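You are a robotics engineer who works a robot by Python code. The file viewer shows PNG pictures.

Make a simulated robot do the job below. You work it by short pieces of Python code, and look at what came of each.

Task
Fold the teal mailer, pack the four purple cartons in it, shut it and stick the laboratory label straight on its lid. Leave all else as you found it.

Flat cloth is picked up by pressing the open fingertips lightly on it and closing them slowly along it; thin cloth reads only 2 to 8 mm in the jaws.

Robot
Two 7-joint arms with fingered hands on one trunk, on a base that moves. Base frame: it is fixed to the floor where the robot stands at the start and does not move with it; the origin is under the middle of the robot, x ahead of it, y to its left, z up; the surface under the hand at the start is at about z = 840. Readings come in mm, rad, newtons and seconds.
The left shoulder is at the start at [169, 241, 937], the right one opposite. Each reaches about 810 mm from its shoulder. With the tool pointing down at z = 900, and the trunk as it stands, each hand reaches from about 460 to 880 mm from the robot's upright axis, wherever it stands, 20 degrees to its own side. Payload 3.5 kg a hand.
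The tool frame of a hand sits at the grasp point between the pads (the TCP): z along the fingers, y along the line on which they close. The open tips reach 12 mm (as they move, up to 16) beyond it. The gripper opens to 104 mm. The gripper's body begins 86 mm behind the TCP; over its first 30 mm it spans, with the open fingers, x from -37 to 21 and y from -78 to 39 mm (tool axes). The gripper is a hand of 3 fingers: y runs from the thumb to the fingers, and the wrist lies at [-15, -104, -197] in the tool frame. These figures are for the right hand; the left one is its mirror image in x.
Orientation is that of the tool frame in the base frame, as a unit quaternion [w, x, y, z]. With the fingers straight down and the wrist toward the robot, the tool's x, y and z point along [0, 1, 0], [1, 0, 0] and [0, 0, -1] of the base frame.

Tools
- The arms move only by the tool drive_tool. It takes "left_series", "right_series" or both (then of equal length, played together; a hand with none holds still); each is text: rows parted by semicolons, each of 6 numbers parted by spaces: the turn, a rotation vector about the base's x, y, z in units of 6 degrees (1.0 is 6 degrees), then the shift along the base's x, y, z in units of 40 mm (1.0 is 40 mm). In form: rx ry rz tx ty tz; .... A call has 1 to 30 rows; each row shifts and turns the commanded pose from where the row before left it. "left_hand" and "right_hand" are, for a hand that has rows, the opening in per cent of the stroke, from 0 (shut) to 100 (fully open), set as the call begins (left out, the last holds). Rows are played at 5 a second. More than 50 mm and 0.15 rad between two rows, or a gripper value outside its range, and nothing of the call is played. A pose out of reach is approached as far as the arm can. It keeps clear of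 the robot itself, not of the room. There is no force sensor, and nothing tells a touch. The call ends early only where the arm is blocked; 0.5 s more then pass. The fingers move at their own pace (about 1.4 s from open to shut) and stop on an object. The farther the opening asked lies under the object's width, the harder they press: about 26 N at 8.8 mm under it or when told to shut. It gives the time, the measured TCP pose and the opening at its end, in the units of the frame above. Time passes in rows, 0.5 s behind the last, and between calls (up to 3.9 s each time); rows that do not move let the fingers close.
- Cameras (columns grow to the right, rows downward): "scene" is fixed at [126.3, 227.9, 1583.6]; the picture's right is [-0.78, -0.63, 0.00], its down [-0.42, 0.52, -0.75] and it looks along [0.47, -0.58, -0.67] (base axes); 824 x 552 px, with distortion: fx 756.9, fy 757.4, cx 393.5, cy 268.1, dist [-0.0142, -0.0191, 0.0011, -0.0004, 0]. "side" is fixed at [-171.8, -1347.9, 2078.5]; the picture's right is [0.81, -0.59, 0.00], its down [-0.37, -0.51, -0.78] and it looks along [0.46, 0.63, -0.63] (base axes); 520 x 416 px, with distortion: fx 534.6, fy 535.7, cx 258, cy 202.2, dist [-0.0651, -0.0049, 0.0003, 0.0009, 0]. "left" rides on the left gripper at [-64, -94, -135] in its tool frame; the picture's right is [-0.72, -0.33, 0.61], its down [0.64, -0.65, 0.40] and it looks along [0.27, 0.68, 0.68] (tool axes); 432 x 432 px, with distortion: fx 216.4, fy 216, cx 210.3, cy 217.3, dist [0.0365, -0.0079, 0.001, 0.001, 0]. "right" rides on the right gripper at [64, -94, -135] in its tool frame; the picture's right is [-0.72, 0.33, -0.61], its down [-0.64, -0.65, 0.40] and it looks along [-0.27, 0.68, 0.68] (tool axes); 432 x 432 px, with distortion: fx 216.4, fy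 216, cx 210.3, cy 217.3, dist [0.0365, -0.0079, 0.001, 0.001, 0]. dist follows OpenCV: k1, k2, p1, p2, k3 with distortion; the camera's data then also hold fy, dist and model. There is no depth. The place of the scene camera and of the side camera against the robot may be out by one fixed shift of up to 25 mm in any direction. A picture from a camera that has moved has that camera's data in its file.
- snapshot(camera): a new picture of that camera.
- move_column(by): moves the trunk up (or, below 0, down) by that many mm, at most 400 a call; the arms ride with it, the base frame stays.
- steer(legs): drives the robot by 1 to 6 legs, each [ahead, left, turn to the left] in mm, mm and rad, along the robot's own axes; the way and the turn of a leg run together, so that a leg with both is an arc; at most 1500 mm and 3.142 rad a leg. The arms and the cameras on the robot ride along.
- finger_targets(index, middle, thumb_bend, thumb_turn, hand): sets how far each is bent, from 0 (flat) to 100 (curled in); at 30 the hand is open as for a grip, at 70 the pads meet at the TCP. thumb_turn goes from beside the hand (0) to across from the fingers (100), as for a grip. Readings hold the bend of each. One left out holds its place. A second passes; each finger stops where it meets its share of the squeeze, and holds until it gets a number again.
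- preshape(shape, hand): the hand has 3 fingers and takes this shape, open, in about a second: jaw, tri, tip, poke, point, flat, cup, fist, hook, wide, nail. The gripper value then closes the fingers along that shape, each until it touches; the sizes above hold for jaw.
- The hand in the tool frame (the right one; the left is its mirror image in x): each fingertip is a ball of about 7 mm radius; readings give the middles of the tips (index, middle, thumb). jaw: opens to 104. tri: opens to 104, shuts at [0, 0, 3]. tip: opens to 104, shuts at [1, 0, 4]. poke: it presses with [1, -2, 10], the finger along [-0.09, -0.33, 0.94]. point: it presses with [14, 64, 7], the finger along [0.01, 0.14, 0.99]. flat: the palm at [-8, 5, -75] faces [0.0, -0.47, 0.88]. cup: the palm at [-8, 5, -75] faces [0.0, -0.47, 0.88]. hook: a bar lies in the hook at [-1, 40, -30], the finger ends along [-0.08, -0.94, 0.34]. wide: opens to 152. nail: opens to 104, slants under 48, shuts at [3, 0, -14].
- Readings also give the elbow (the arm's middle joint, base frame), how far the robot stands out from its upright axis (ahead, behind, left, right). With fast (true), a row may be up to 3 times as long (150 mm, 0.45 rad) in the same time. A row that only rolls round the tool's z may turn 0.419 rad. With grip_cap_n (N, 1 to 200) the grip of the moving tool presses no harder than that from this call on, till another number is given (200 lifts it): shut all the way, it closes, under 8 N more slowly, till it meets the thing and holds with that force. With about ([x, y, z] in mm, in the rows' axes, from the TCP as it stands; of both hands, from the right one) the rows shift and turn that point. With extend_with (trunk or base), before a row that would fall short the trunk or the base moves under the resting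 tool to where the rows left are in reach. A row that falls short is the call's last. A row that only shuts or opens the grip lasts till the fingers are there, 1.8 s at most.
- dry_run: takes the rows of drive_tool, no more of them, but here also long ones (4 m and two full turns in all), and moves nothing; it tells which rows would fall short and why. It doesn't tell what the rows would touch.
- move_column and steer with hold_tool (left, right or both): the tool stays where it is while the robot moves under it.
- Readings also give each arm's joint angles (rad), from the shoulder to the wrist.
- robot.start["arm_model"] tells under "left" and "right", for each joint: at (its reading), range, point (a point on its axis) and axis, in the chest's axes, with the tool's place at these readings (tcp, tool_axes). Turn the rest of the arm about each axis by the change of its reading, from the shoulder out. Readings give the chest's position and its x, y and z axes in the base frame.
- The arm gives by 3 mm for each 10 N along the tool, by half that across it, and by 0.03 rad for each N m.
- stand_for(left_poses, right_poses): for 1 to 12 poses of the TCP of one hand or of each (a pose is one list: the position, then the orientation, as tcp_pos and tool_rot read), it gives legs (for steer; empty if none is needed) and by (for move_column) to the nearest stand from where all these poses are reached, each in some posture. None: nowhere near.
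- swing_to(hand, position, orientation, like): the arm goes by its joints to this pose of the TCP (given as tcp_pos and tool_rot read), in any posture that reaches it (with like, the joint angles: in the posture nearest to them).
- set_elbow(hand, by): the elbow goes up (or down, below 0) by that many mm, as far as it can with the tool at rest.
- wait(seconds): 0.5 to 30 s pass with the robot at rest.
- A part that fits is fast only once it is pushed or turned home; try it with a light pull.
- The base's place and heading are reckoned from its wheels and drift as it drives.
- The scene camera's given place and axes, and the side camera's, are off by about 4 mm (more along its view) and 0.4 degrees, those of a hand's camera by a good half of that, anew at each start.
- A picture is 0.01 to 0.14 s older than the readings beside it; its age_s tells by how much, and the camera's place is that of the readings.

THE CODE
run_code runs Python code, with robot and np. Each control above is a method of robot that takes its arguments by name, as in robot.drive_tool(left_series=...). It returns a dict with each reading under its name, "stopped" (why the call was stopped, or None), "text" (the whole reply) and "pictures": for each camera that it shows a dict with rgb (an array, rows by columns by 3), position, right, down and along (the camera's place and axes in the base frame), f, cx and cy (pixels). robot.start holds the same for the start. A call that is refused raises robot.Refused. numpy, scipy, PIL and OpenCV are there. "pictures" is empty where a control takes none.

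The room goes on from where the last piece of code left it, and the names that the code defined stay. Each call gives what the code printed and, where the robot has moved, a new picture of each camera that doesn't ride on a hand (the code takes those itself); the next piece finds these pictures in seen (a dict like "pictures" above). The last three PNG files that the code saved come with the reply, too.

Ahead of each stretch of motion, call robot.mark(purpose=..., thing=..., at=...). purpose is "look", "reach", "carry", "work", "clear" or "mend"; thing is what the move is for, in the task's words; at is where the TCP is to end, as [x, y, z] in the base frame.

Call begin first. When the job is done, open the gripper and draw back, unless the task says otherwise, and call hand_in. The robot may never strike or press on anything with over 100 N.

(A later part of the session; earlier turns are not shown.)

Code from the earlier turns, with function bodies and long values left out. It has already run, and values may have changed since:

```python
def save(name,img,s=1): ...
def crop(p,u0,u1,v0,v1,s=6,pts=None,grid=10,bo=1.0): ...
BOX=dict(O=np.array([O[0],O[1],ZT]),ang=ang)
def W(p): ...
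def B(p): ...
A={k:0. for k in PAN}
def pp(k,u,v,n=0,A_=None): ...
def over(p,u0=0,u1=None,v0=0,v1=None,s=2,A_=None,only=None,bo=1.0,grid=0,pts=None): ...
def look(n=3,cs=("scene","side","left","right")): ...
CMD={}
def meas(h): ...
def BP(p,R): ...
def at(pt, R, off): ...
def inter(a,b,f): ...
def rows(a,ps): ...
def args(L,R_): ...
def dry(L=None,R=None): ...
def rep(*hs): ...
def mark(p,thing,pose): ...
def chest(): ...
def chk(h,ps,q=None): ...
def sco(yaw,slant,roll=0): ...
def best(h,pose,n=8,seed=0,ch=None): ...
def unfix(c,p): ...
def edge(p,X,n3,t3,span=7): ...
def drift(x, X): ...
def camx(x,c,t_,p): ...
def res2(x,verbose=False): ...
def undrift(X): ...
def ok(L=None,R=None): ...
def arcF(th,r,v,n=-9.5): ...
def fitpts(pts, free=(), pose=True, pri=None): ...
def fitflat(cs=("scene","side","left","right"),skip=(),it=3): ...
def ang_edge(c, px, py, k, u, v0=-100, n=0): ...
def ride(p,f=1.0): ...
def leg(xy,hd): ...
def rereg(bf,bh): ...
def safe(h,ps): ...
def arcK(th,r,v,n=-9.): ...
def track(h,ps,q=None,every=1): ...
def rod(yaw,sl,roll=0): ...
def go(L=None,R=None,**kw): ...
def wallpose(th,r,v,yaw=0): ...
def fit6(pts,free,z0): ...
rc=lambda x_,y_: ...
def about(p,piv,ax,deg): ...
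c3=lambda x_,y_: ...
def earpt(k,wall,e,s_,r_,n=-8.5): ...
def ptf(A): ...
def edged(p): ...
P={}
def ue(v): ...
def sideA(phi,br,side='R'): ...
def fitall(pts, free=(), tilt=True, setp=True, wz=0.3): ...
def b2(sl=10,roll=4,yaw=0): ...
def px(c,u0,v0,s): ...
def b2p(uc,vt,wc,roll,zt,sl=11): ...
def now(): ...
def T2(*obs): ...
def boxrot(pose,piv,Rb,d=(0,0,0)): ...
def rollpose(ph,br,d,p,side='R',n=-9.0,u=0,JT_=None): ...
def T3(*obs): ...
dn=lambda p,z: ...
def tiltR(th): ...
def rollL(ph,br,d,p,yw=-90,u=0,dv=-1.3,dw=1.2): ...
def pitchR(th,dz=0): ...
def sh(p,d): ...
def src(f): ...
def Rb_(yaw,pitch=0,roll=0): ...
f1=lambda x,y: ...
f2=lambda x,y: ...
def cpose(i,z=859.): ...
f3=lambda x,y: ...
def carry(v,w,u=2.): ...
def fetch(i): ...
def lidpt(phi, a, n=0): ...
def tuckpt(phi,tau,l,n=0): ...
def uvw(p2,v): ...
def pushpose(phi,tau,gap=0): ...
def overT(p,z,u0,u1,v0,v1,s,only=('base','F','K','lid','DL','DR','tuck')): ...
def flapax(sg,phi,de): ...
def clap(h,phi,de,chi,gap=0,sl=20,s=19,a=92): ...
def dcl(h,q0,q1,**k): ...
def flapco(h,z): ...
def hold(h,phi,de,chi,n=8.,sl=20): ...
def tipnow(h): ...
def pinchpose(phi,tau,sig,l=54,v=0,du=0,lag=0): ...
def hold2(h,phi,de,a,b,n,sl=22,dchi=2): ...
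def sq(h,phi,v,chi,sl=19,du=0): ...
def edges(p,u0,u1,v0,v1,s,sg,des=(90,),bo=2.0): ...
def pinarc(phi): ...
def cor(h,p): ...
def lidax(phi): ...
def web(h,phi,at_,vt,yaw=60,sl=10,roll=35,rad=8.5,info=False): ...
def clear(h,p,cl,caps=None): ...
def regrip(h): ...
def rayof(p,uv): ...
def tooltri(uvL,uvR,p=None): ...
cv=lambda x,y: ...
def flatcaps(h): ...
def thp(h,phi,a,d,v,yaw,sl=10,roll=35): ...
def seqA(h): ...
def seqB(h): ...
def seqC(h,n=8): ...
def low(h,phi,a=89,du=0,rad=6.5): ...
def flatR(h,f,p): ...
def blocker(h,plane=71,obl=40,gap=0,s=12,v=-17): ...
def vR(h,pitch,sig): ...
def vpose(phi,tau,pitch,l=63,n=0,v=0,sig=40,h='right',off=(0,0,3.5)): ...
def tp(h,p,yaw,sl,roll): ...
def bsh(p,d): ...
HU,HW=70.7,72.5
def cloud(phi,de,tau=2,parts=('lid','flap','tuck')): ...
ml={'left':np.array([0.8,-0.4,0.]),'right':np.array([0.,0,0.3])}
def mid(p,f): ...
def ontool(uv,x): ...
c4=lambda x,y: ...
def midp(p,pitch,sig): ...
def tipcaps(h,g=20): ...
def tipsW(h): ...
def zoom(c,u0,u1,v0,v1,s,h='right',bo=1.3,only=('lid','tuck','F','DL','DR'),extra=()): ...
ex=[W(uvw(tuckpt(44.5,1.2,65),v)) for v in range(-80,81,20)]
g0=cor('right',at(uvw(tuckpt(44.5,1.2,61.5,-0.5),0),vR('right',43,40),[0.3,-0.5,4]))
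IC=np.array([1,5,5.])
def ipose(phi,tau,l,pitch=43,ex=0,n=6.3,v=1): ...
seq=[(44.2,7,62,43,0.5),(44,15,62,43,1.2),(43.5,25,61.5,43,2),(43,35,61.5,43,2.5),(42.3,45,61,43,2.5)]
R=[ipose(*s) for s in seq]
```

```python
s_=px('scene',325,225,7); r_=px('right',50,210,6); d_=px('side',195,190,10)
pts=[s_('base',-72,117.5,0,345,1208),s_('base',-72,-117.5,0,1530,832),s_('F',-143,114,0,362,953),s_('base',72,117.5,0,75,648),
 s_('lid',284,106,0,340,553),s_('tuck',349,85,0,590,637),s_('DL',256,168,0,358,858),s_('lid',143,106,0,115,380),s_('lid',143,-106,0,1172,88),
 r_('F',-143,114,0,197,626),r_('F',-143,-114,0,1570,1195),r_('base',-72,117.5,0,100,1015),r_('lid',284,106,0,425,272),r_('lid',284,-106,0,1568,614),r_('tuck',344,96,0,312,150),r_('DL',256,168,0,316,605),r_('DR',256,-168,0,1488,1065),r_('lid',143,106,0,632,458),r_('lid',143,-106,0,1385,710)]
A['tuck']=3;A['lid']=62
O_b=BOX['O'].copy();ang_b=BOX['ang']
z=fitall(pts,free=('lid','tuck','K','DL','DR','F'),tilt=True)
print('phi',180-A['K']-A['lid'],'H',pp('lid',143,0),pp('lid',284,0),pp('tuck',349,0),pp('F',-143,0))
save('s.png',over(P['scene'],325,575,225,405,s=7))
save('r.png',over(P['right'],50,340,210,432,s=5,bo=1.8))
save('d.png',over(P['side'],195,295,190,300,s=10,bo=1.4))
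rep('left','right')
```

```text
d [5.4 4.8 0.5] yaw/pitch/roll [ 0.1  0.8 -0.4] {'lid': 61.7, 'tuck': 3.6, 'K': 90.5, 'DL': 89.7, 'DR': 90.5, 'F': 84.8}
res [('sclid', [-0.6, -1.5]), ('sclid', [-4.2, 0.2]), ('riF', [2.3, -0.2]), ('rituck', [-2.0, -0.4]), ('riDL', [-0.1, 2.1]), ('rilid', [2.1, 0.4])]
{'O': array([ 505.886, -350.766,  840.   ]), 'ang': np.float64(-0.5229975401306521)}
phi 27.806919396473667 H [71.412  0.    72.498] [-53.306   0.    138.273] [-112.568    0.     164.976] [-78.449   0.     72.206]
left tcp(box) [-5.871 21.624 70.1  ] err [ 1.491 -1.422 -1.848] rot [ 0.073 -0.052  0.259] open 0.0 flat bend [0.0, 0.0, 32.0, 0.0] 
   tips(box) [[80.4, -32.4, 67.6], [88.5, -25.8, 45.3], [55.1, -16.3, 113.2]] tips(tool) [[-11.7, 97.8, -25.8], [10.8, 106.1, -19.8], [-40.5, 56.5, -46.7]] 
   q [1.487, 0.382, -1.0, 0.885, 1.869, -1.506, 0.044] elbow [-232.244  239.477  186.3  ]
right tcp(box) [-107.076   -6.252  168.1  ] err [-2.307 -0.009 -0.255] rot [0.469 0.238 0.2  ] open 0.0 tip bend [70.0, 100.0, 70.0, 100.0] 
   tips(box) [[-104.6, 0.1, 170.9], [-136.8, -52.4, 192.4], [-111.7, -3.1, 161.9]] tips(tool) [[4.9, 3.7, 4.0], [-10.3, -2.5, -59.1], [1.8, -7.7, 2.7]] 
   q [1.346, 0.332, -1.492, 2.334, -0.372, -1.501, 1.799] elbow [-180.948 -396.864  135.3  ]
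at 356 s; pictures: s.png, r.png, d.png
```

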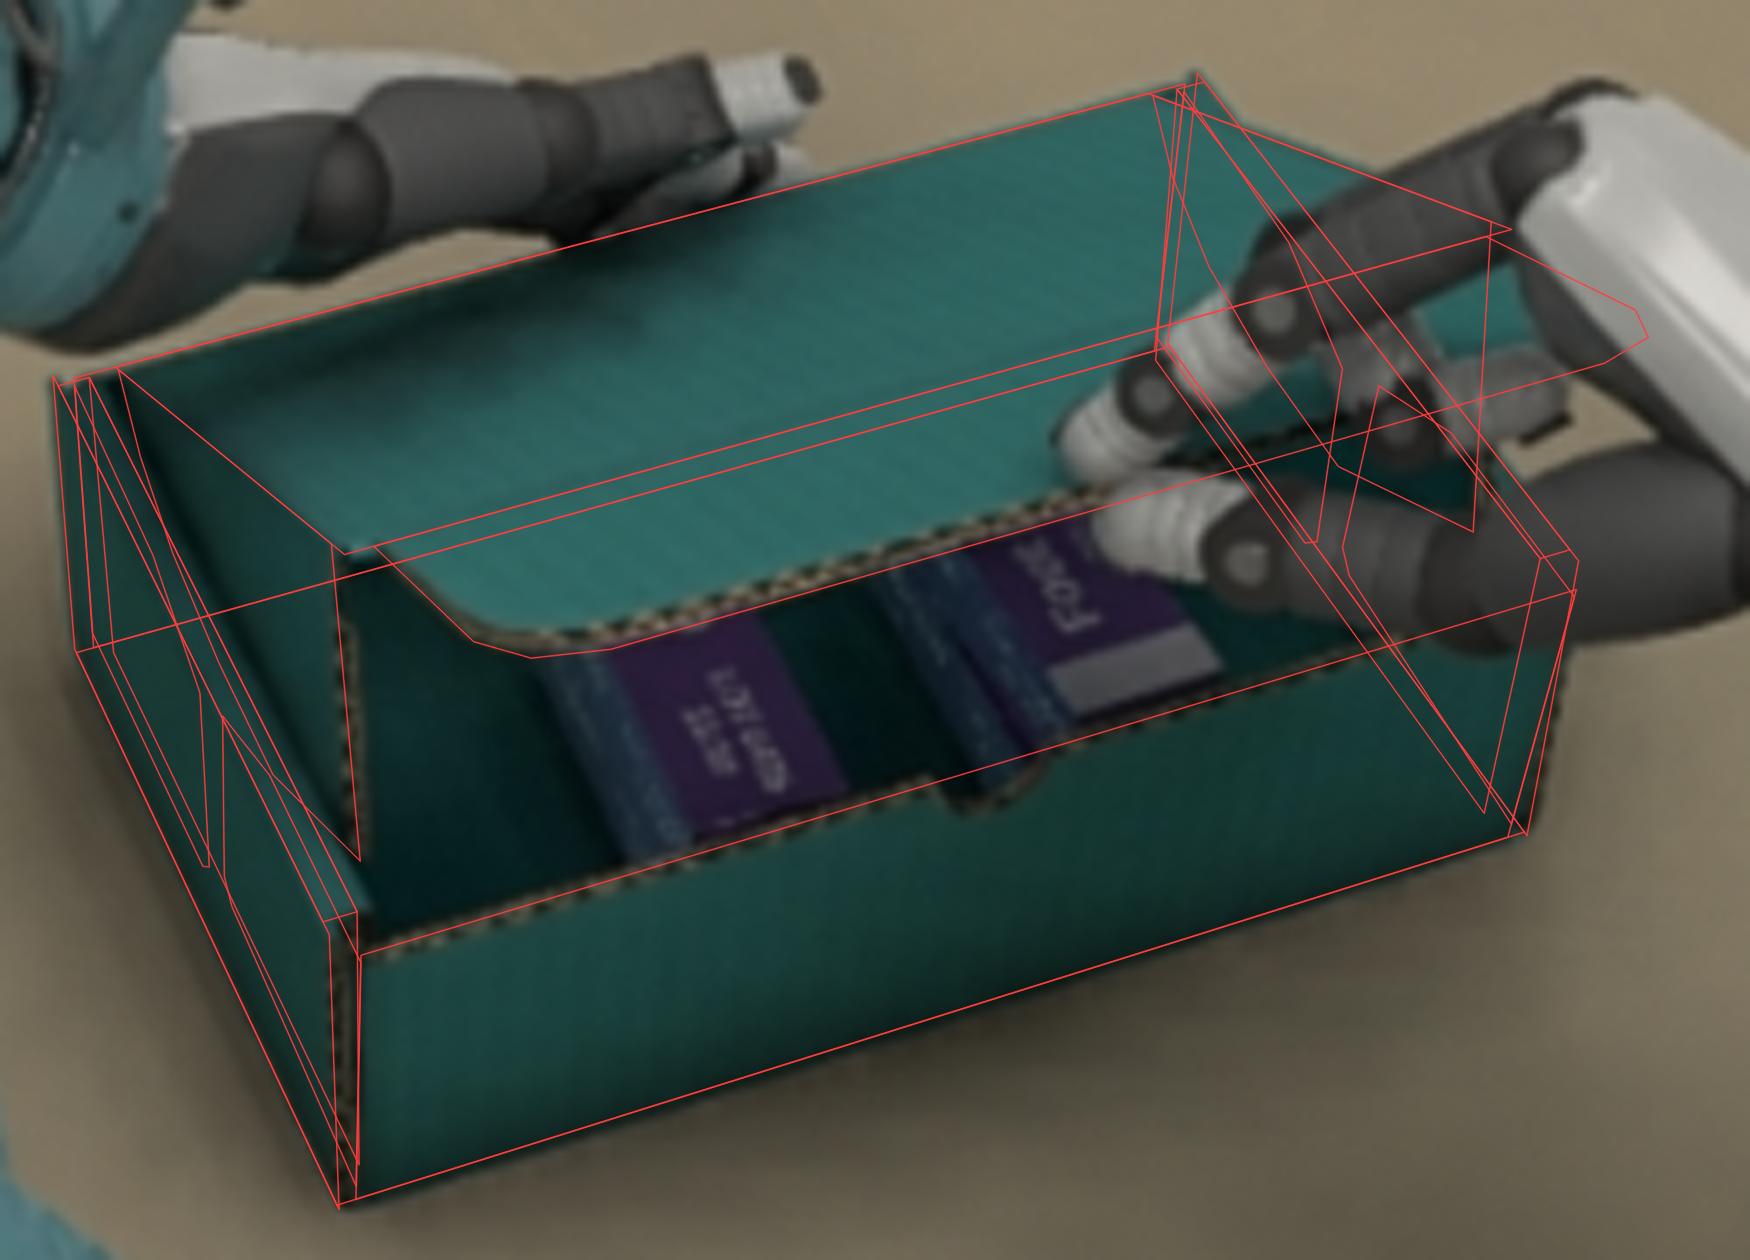

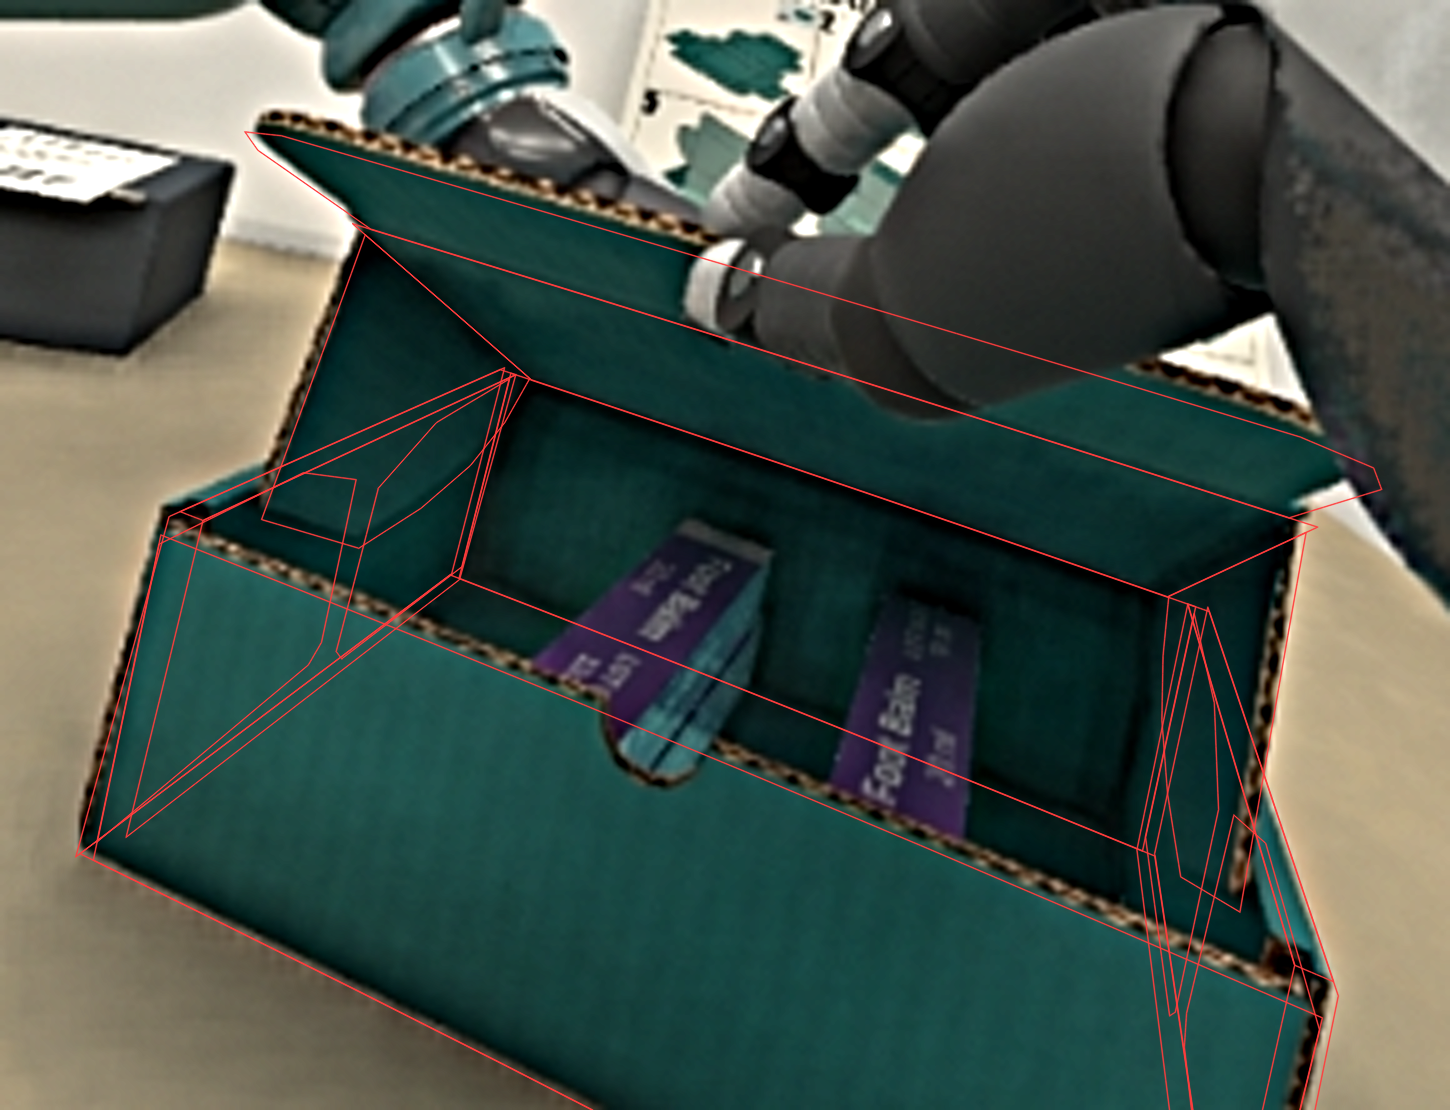

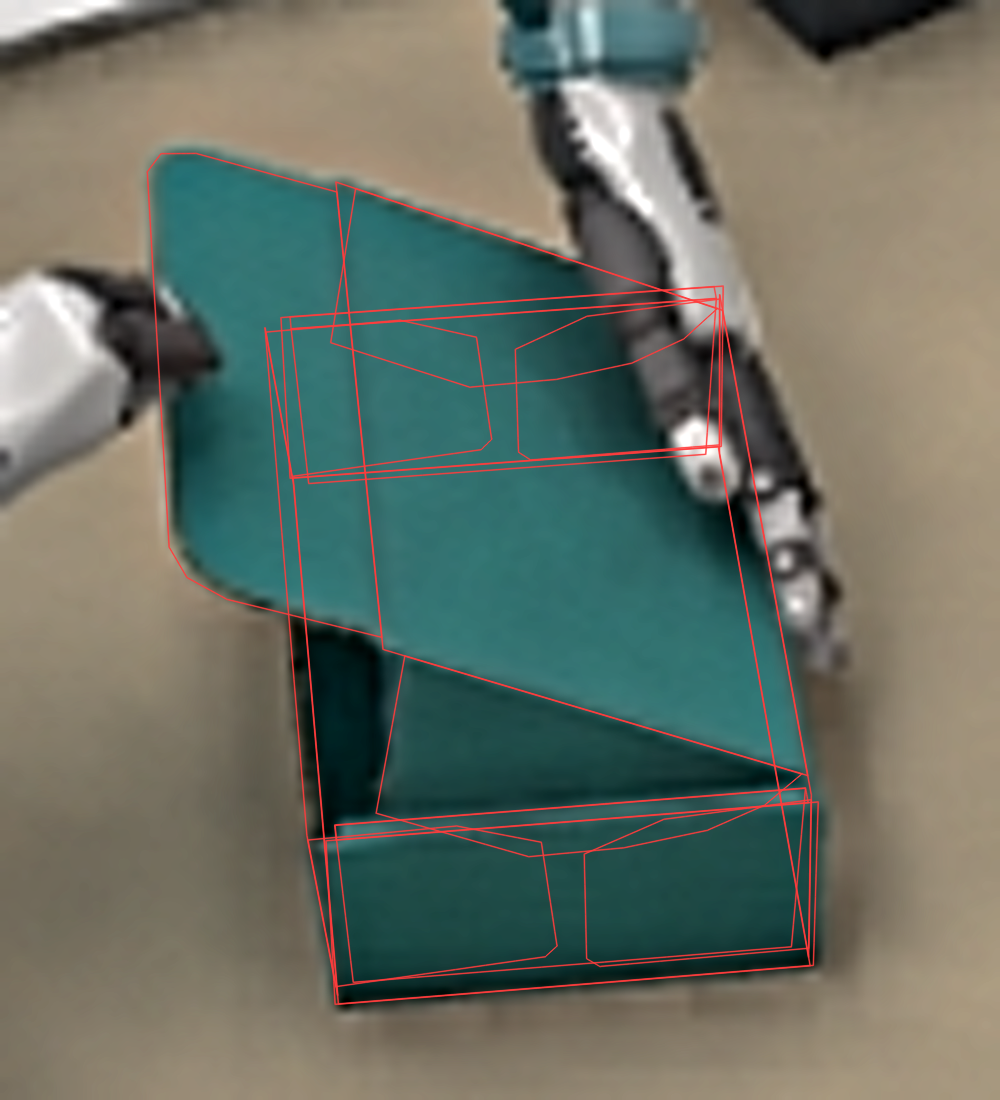

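```python
HU,HW=71.9,72.3
c=B(CMD['right'][0]+CMD['right'][1]@IC)+ml['right']; print('cmd index',c, np.hypot(c[0]-HU,c[2]-HW), np.degrees(np.arctan2(c[2]-HW,HU-c[0])))
p0=ipose(28,3.6,61,43,5,v=-3); c=B(p0[0]+p0[1]@IC)+ml['right']; print(c,np.hypot(c[0]-HU,c[2]-HW))
seq=[(28,10,61,40,7.5),(28,18,61,36,9),(28,27,61,32,9.5),(28.5,37,61,29,9.5),(29.3,47,60.5,28,9.5),(30.2,57,60,28,9.5)]
R=[ipose(*s,v=-3.5) for s in seq]
for p in R: print(B(p[0]+p[1]@IC).round(1))
track('right',R,every=2)
mark('work','teal mailer tuck flap',R[-1])
r=go(None,R)
look(1);look(3)
A['lid']=180-A['K']-30.2;A['tuck']=57
save('s.png',over(P['scene'],320,640,180,420,s=5))
save('l.png',np.hstack([over(P['left'],s=2),over(P['right'],s=2)]))
save('d.png',over(P['side'],180,295,190,300,s=8,bo=1.4,only=('lid','tuck')))
rep('left')
```

```text
cmd index [-98.024  -3.668 169.538] 195.77885009075112 29.779959002824366
[-101.159   -3.     167.031] 197.29013673290868
[-103.    -2.1  160.3]
[-104.4   -2.1  151.9]
[-105.6   -2.1  142.7]
[-105.3   -2.1  134. ]
[-102.5   -2.1  126.4]
[-98.2  -2.1 119.6]
0 0 0.00 mg0.19 [ 1.21  0.33 -1.45  2.32 -0.5  -1.43  1.7 ] el [-200. -402.   98.] wr [-284. -144.  169.]
2 0 0.00 mg0.25 [ 0.98  0.34 -1.39  2.26 -0.78 -1.23  1.62] el [-242. -409.   48.] wr [-286. -144.  127.]
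4 0 0.00 mg0.32 [ 0.83  0.34 -1.32  2.19 -0.94 -1.06  1.62] el [-274. -413.   21.] wr [-282. -144.   98.]
5 0 0.00 mg0.34 [ 0.78  0.34 -1.28  2.17 -0.97 -1.01  1.61] el [-284. -413.   14.] wr [-277. -144.   91.]
t 357.2 ["right joints allow a turn about the tool's z of: [1.745, -3.316]"]
right tcp(box) [-112.266   -4.858  117.1  ] err [-8.9    1.222  0.464] rot [0.325 0.176 1.011] open 0.0 tip bend [71.0, 100.0, 70.0, 100.0] 
   tips(box) [[-112.2, 1.1, 118.4], [-146.7, -51.4, 132.9], [-116.1, -0.4, 107.2]] tips(tool) [[4.9, 1.2, 3.5], [-10.3, -2.5, -59.1], [2.6, -10.5, 3.9]] 
   q [1.26, 0.361, -1.744, 2.187, -0.866, -1.4, 1.927] elbow [-197.829 -409.829  107.5  ]
left tcp(box) [-1.953 22.036 70.8  ] err [ 5.409 -1.01  -1.148] rot [ 0.146 -0.234  1.176] open 0.0 flat bend [0.0, 0.0, 32.0, 0.0] 
   tips(box) [[88.9, -30.2, 69.4], [97.3, -23.6, 47.1], [59.5, -15.0, 114.0]] tips(tool) [[-11.1, 100.2, -28.8], [11.3, 108.8, -22.9], [-40.5, 56.5, -46.7]] 
   q [1.494, 0.379, -1.0, 0.873, 1.866, -1.497, 0.049] elbow [-231.918  238.51   188.6  ]
at 357 s; pictures: scene, side, s.png, l.png, d.png
```

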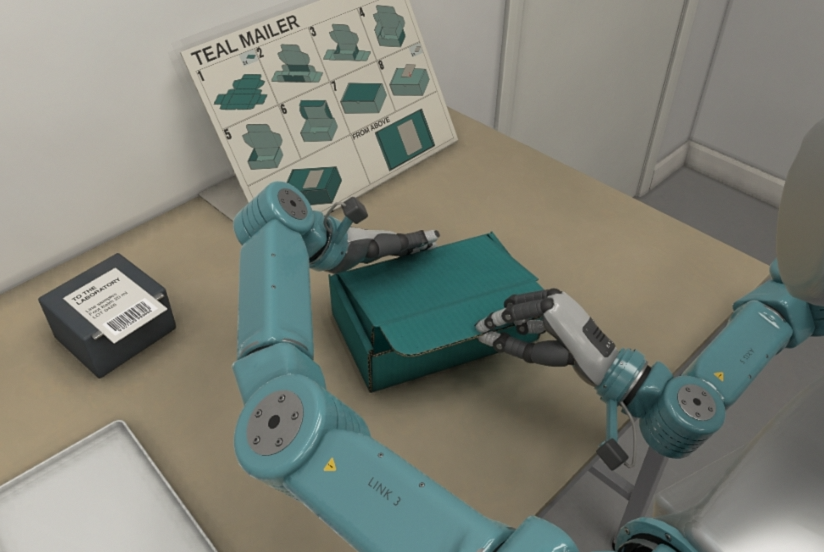

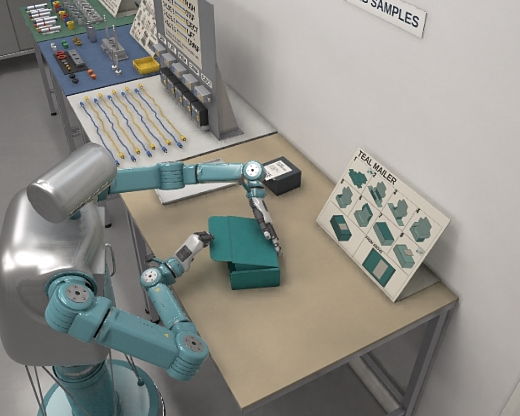

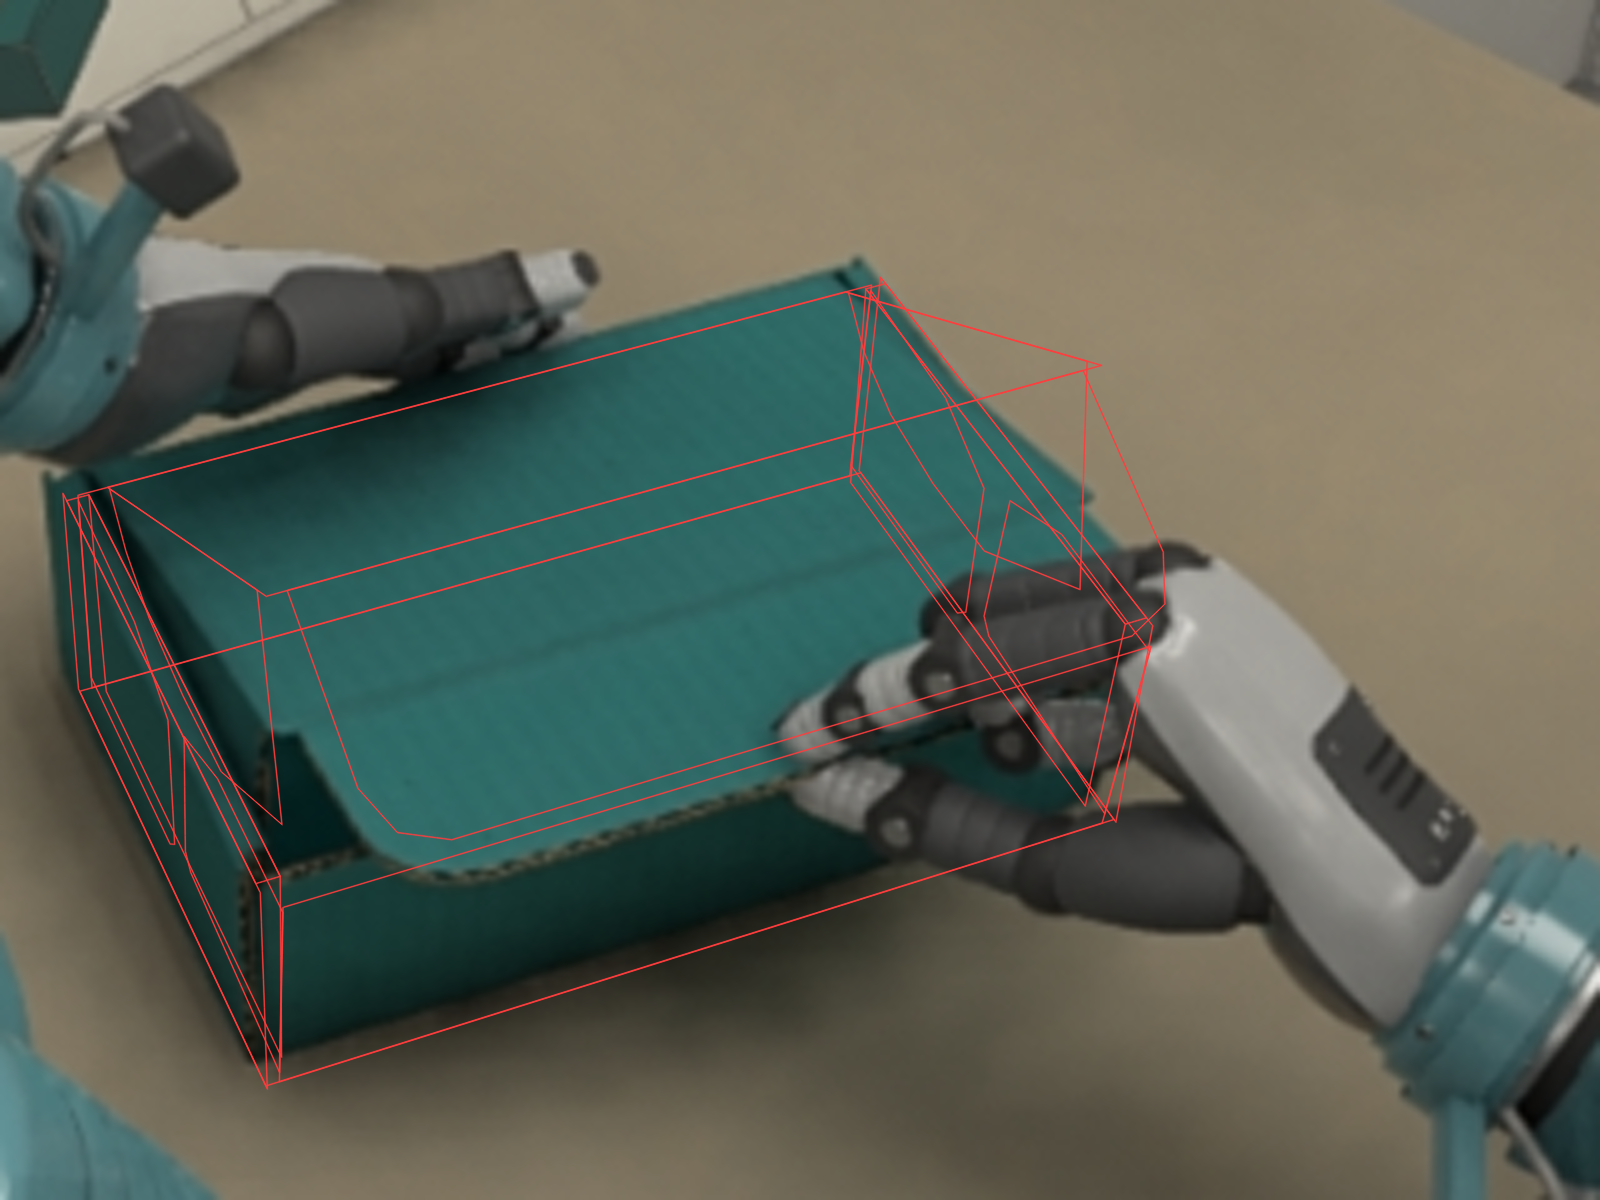

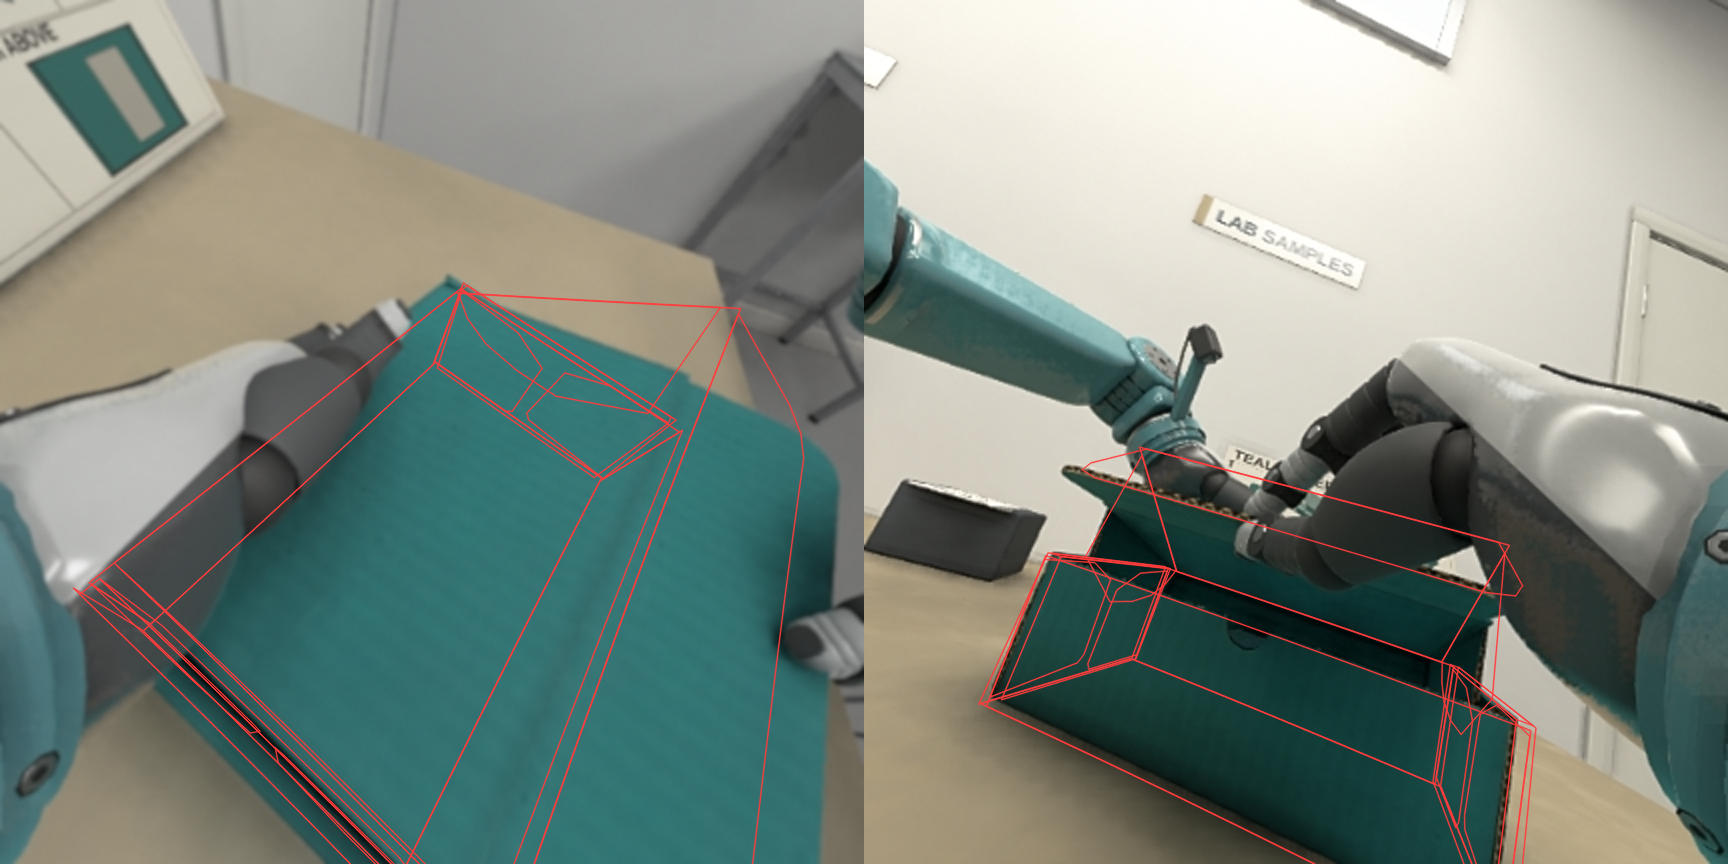

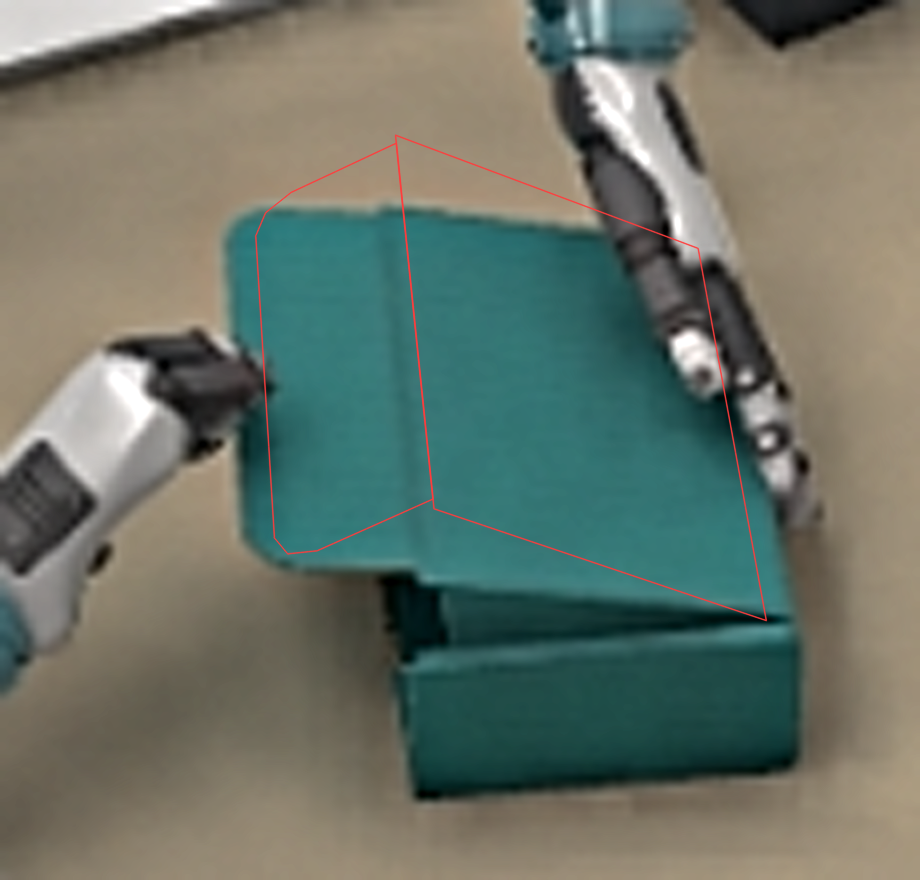

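```python
s_=px('scene',320,180,5); r_=px('right',-432,0,2); l_=px('left',0,0,2)
pts=[s_('base',-72,117.5,0,251,1062),s_('base',72,117.5,0,62,672),s_('F',-143,114,0,262,880),s_('lid',284,106,0,273,735),s_('lid',284,-106,0,1094,497),s_('tuck',349,85,0,475,878),
 s_('lid',143,106,0,95,474),s_('lid',143,-106,0,835,272),l_('lid',284,-106,0,688,377),
 r_('base',-72,117.5,0,986,696),r_('F',-143,114,0,1050,556),r_('F',-143,-114,0,1516,721),r_('lid',284,-106,0,1494,622),r_('tuck',344,96,0,1063,470)]
A['tuck']=4;A['lid']=77
z=fitall(pts,free=('lid','tuck','K','F'),tilt=False)
print('phi',180-A['K']-A['lid'],'H',pp('lid',143,0),pp('lid',284,0),pp('tuck',349,0),pp('F',-143,0))
rep('left','right')
print('cmd idx',B(CMD['right'][0]+CMD['right'][1]@IC))
ex=[W(pp('tuck',349,v)) for v in range(-80,81,20)]
save('z.png',np.hstack([zoom('scene',450,540,290,380,9,extra=ex),zoom('right',150,240,220,310,9,extra=ex)]))
save('s.png',over(P['scene'],320,640,180,420,s=5))
```

```text
d [7.3 1.8 0. ] yaw/pitch/roll [0.1 0.  0. ] {'lid': 76.5, 'tuck': 6.9, 'K': 89.5, 'F': 85.9}
res [('sctuck', [-1.6, 0.8]), ('sclid', [-2.1, 0.5]), ('ribase', [1.7, 1.1]), ('riF', [1.9, -0.4]), ('rilid', [2.2, 0.3]), ('rituck', [-1.9, -1.9])]
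{'O': array([ 513.076, -352.842,  840.   ]), 'ang': np.float64(-0.5219617765750949)}
phi 13.976789153016497 H [72.631  0.    72.497] [-64.194   0.    106.553] [-128.703    0.     114.528] [-77.055   0.     72.32 ]
left tcp(box) [-9.199 20.253 70.8  ] err [ 5.408 -1.016 -1.148] rot [ 0.146 -0.234  1.176] open 0.0 flat bend [0.0, 0.0, 32.0, 0.0] 
   tips(box) [[81.6, -32.1, 69.4], [90.0, -25.4, 47.1], [52.2, -16.8, 114.0]] tips(tool) [[-11.1, 100.2, -28.8], [11.3, 108.8, -22.9], [-40.5, 56.5, -46.7]] 
   q [1.494, 0.379, -1.0, 0.873, 1.866, -1.497, 0.049] elbow [-238.939  236.965  188.6  ]
right tcp(box) [-119.539   -6.527  117.1  ] err [-8.898  1.231  0.464] rot [0.325 0.176 1.011] open 0.0 tip bend [71.0, 100.0, 70.0, 100.0] 
   tips(box) [[-119.5, -0.5, 118.4], [-154.0, -53.1, 132.9], [-123.4, -2.0, 107.2]] tips(tool) [[4.9, 1.2, 3.5], [-10.3, -2.5, -59.1], [2.6, -10.5, 3.9]] 
   q [1.26, 0.361, -1.744, 2.187, -0.866, -1.4, 1.927] elbow [-205.522 -411.409  107.5  ]
cmd idx [-105.475   -3.783  119.555]
at 357 s; pictures: z.png, s.png
```

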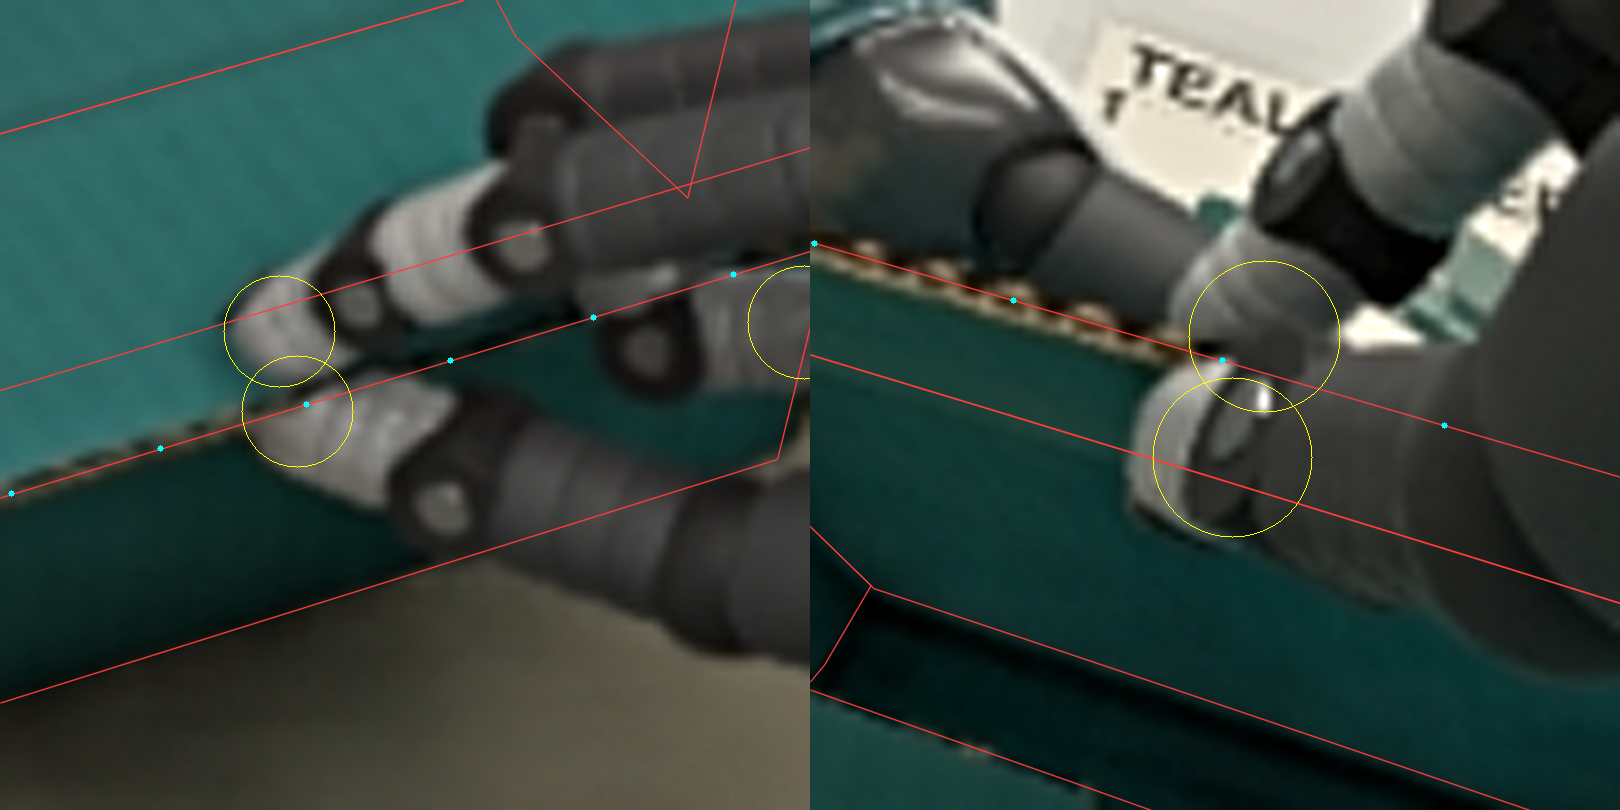

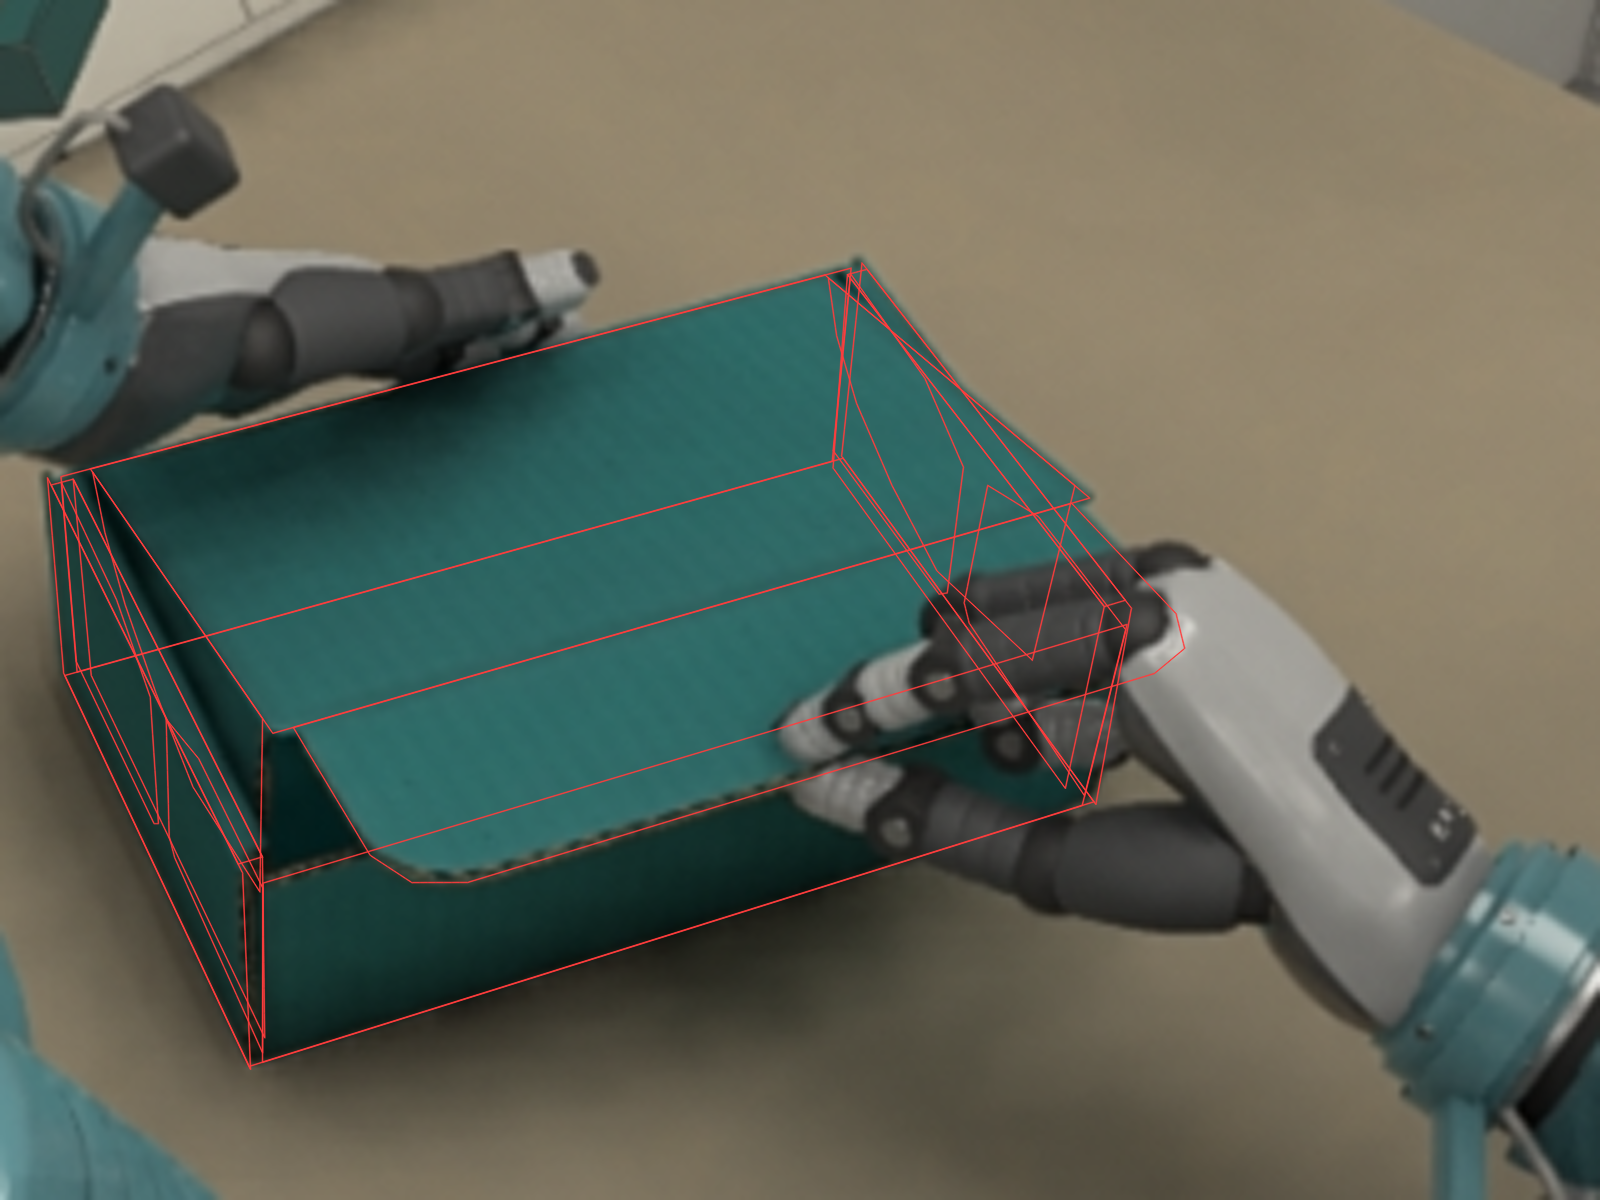

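```python
HU,HW=72.6,72.4
def cpose(u,w,pitch,v=-3.8,sig=40): return at([u,v,w],vR('right',pitch,sig),IC)
def polar(D,el): return HU-D*np.cos(np.radians(el)),HW+D*np.sin(np.radians(el))
def tabclear(h,p,caps):
    o={}
    for k,(a,b,r0,r1) in caps.items():
        t=np.linspace(0,1,30); X=p[0]+(a+(b-a)*t[:,None])@p[1].T; r=r0+(r1-r0)*t
        dx=np.minimum(0,X[:,0]-(290+.12*X[:,1])); dz=np.maximum(0,X[:,2]-840)
        o[k]=int((np.hypot(dx,dz)-r).min())
    return o
seq=[(187,11,31),(189,6.5,34),(189.5,2.5,37),(189.5,-.7,39.5),(189.5,-3.5,41.5),(189,-6,43)]
R=[cpose(*polar(D,el),pi) for D,el,pi in seq]
R2=[cpose(-108,52,45),cpose(-100,54,45),cpose(-92,62,44)]
for p in R+R2: print(B(p[0]+p[1]@IC).round(1),tabclear('right',p,tipcaps('right',1)))
track('right',R+R2,every=2); print(ok(None,R+R2))
```

```text
[-111.    -3.8  108.1] {'index': 103, 'index2': 132, 'middle': 115, 'thumb': 89, 'palm': 66, 'cam': 79}
[-115.2   -3.8   93.8] {'index': 89, 'index2': 119, 'middle': 101, 'thumb': 75, 'palm': 63, 'cam': 75}
[-116.7   -3.8   80.7] {'index': 76, 'index2': 106, 'middle': 88, 'thumb': 63, 'palm': 59, 'cam': 71}
[-116.9   -3.8   70.1] {'index': 65, 'index2': 96, 'middle': 78, 'thumb': 53, 'palm': 56, 'cam': 69}
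[-116.5   -3.8   60.8] {'index': 56, 'index2': 87, 'middle': 69, 'thumb': 44, 'palm': 52, 'cam': 65}
[-115.4   -3.8   52.6] {'index': 47, 'index2': 79, 'middle': 61, 'thumb': 36, 'palm': 47, 'cam': 61}
[-108.    -3.8   52. ] {'index': 47, 'index2': 78, 'middle': 60, 'thumb': 35, 'palm': 49, 'cam': 65}
[-100.    -3.8   54. ] {'index': 49, 'index2': 80, 'middle': 62, 'thumb': 37, 'palm': 49, 'cam': 66}
[-92.   -3.8  62. ] {'index': 57, 'index2': 88, 'middle': 70, 'thumb': 45, 'palm': 51, 'cam': 71}
0 0 0.00 mg0.33 [ 1.09  0.38 -1.6   2.18 -0.88 -1.3   1.83] el [-231. -419.   70.] wr [-291. -146.   89.]
2 0 0.00 mg0.34 [ 0.86  0.36 -1.42  2.18 -0.86 -1.16  1.72] el [-276. -420.   26.] wr [-298. -146.   80.]
4 0 0.00 mg0.35 [ 0.72  0.34 -1.3   2.16 -0.83 -1.07  1.65] el [-307. -417.    4.] wr [-297. -146.   75.]
6 0 0.00 mg0.37 [ 0.66  0.32 -1.2   2.15 -0.75 -1.02  1.58] el [-321. -411.   -5.] wr [-288. -146.   77.]
8 0 0.00 mg0.39 [ 0.64  0.29 -1.13  2.13 -0.71 -0.96  1.52] el [-323. -406.   -7.] wr [-272. -146.   84.]
True
at 357 s; pictures: scene, side
```

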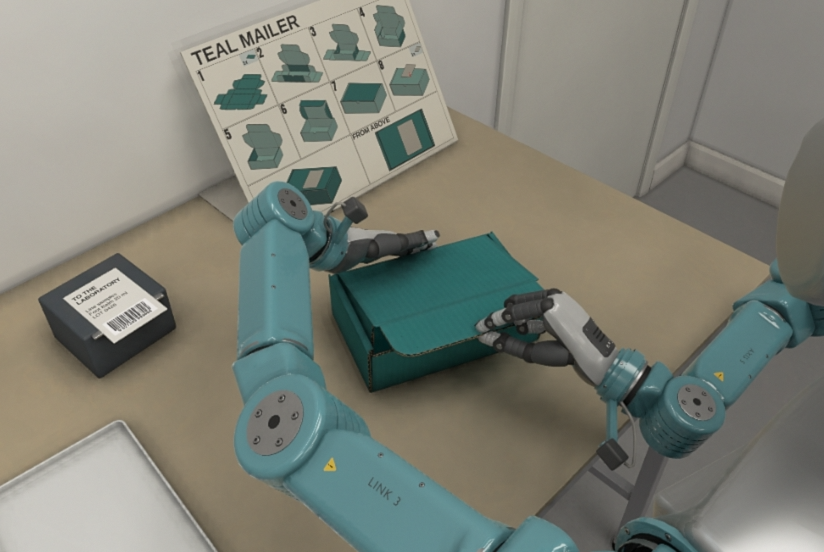

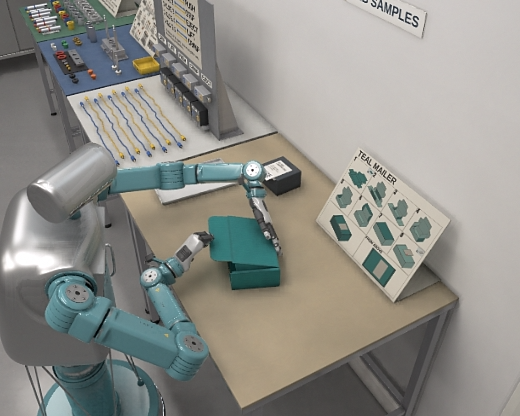

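```python
seq=[(187,11,29),(189,6.5,30.5),(189.5,2.5,32),(189.5,-.7,33.5),(189.5,-3.5,35),(189,-6,36)]
R=[cpose(*polar(D,el),pi) for D,el,pi in seq]
print(tabclear('right',R[-1],tipcaps('right',1)))
mark('work','teal mailer tuck flap',R[-1])
r=go(None,R,grip_cap_n=18)
look(1);look(3)
A['lid']=180-A['K']-2.5;A['tuck']=24
save('s.png',over(P['scene'],320,640,200,440,s=5))
save('l.png',np.hstack([over(P['left'],s=2),over(P['right'],s=2)]))
save('d.png',over(P['side'],180,295,190,300,s=8,bo=1.4,only=('lid','tuck')))
rep('left')
```

```text
{'index': 48, 'index2': 78, 'middle': 60, 'thumb': 35, 'palm': 31, 'cam': 42}
t 358.9 ["right joints allow a turn about the tool's z of: [1.745, -3.491]"]
right tcp(box) [-127.539   -6.859   58.1  ] err [-6.656  0.921  7.627] rot [ 1.201 -1.245  0.582] open 0.0 tip bend [71.0, 100.0, 70.0, 100.0] 
   tips(box) [[-125.5, -1.8, 59.8], [-160.2, -53.5, 77.1], [-130.6, -8.0, 42.6]] tips(tool) [[3.4, 2.5, 3.9], [-10.3, -2.5, -59.1], [-5.2, -14.5, 3.9]] 
   q [1.161, 0.356, -1.794, 2.103, -0.904, -1.396, 2.044] elbow [-220.239 -413.299   79.6  ]
left tcp(box) [-10.228  20.238  72.7  ] err [ 4.378 -1.031  0.752] rot [-0.151 -0.522  1.372] open 95.8 flat bend [1.0, 0.0, 32.0, 0.0] 
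   tips(box) [[74.3, -32.3, 71.6], [85.2, -26.0, 48.4], [51.1, -16.4, 116.4]] tips(tool) [[-12.7, 95.6, -24.4], [10.8, 106.5, -19.3], [-40.5, 56.5, -46.7]] 
   q [1.489, 0.386, -0.997, 0.888, 1.868, -1.489, 0.052] elbow [-238.012  237.96   186.2  ]
at 359 s; pictures: scene, side, s.png, l.png, d.png
```

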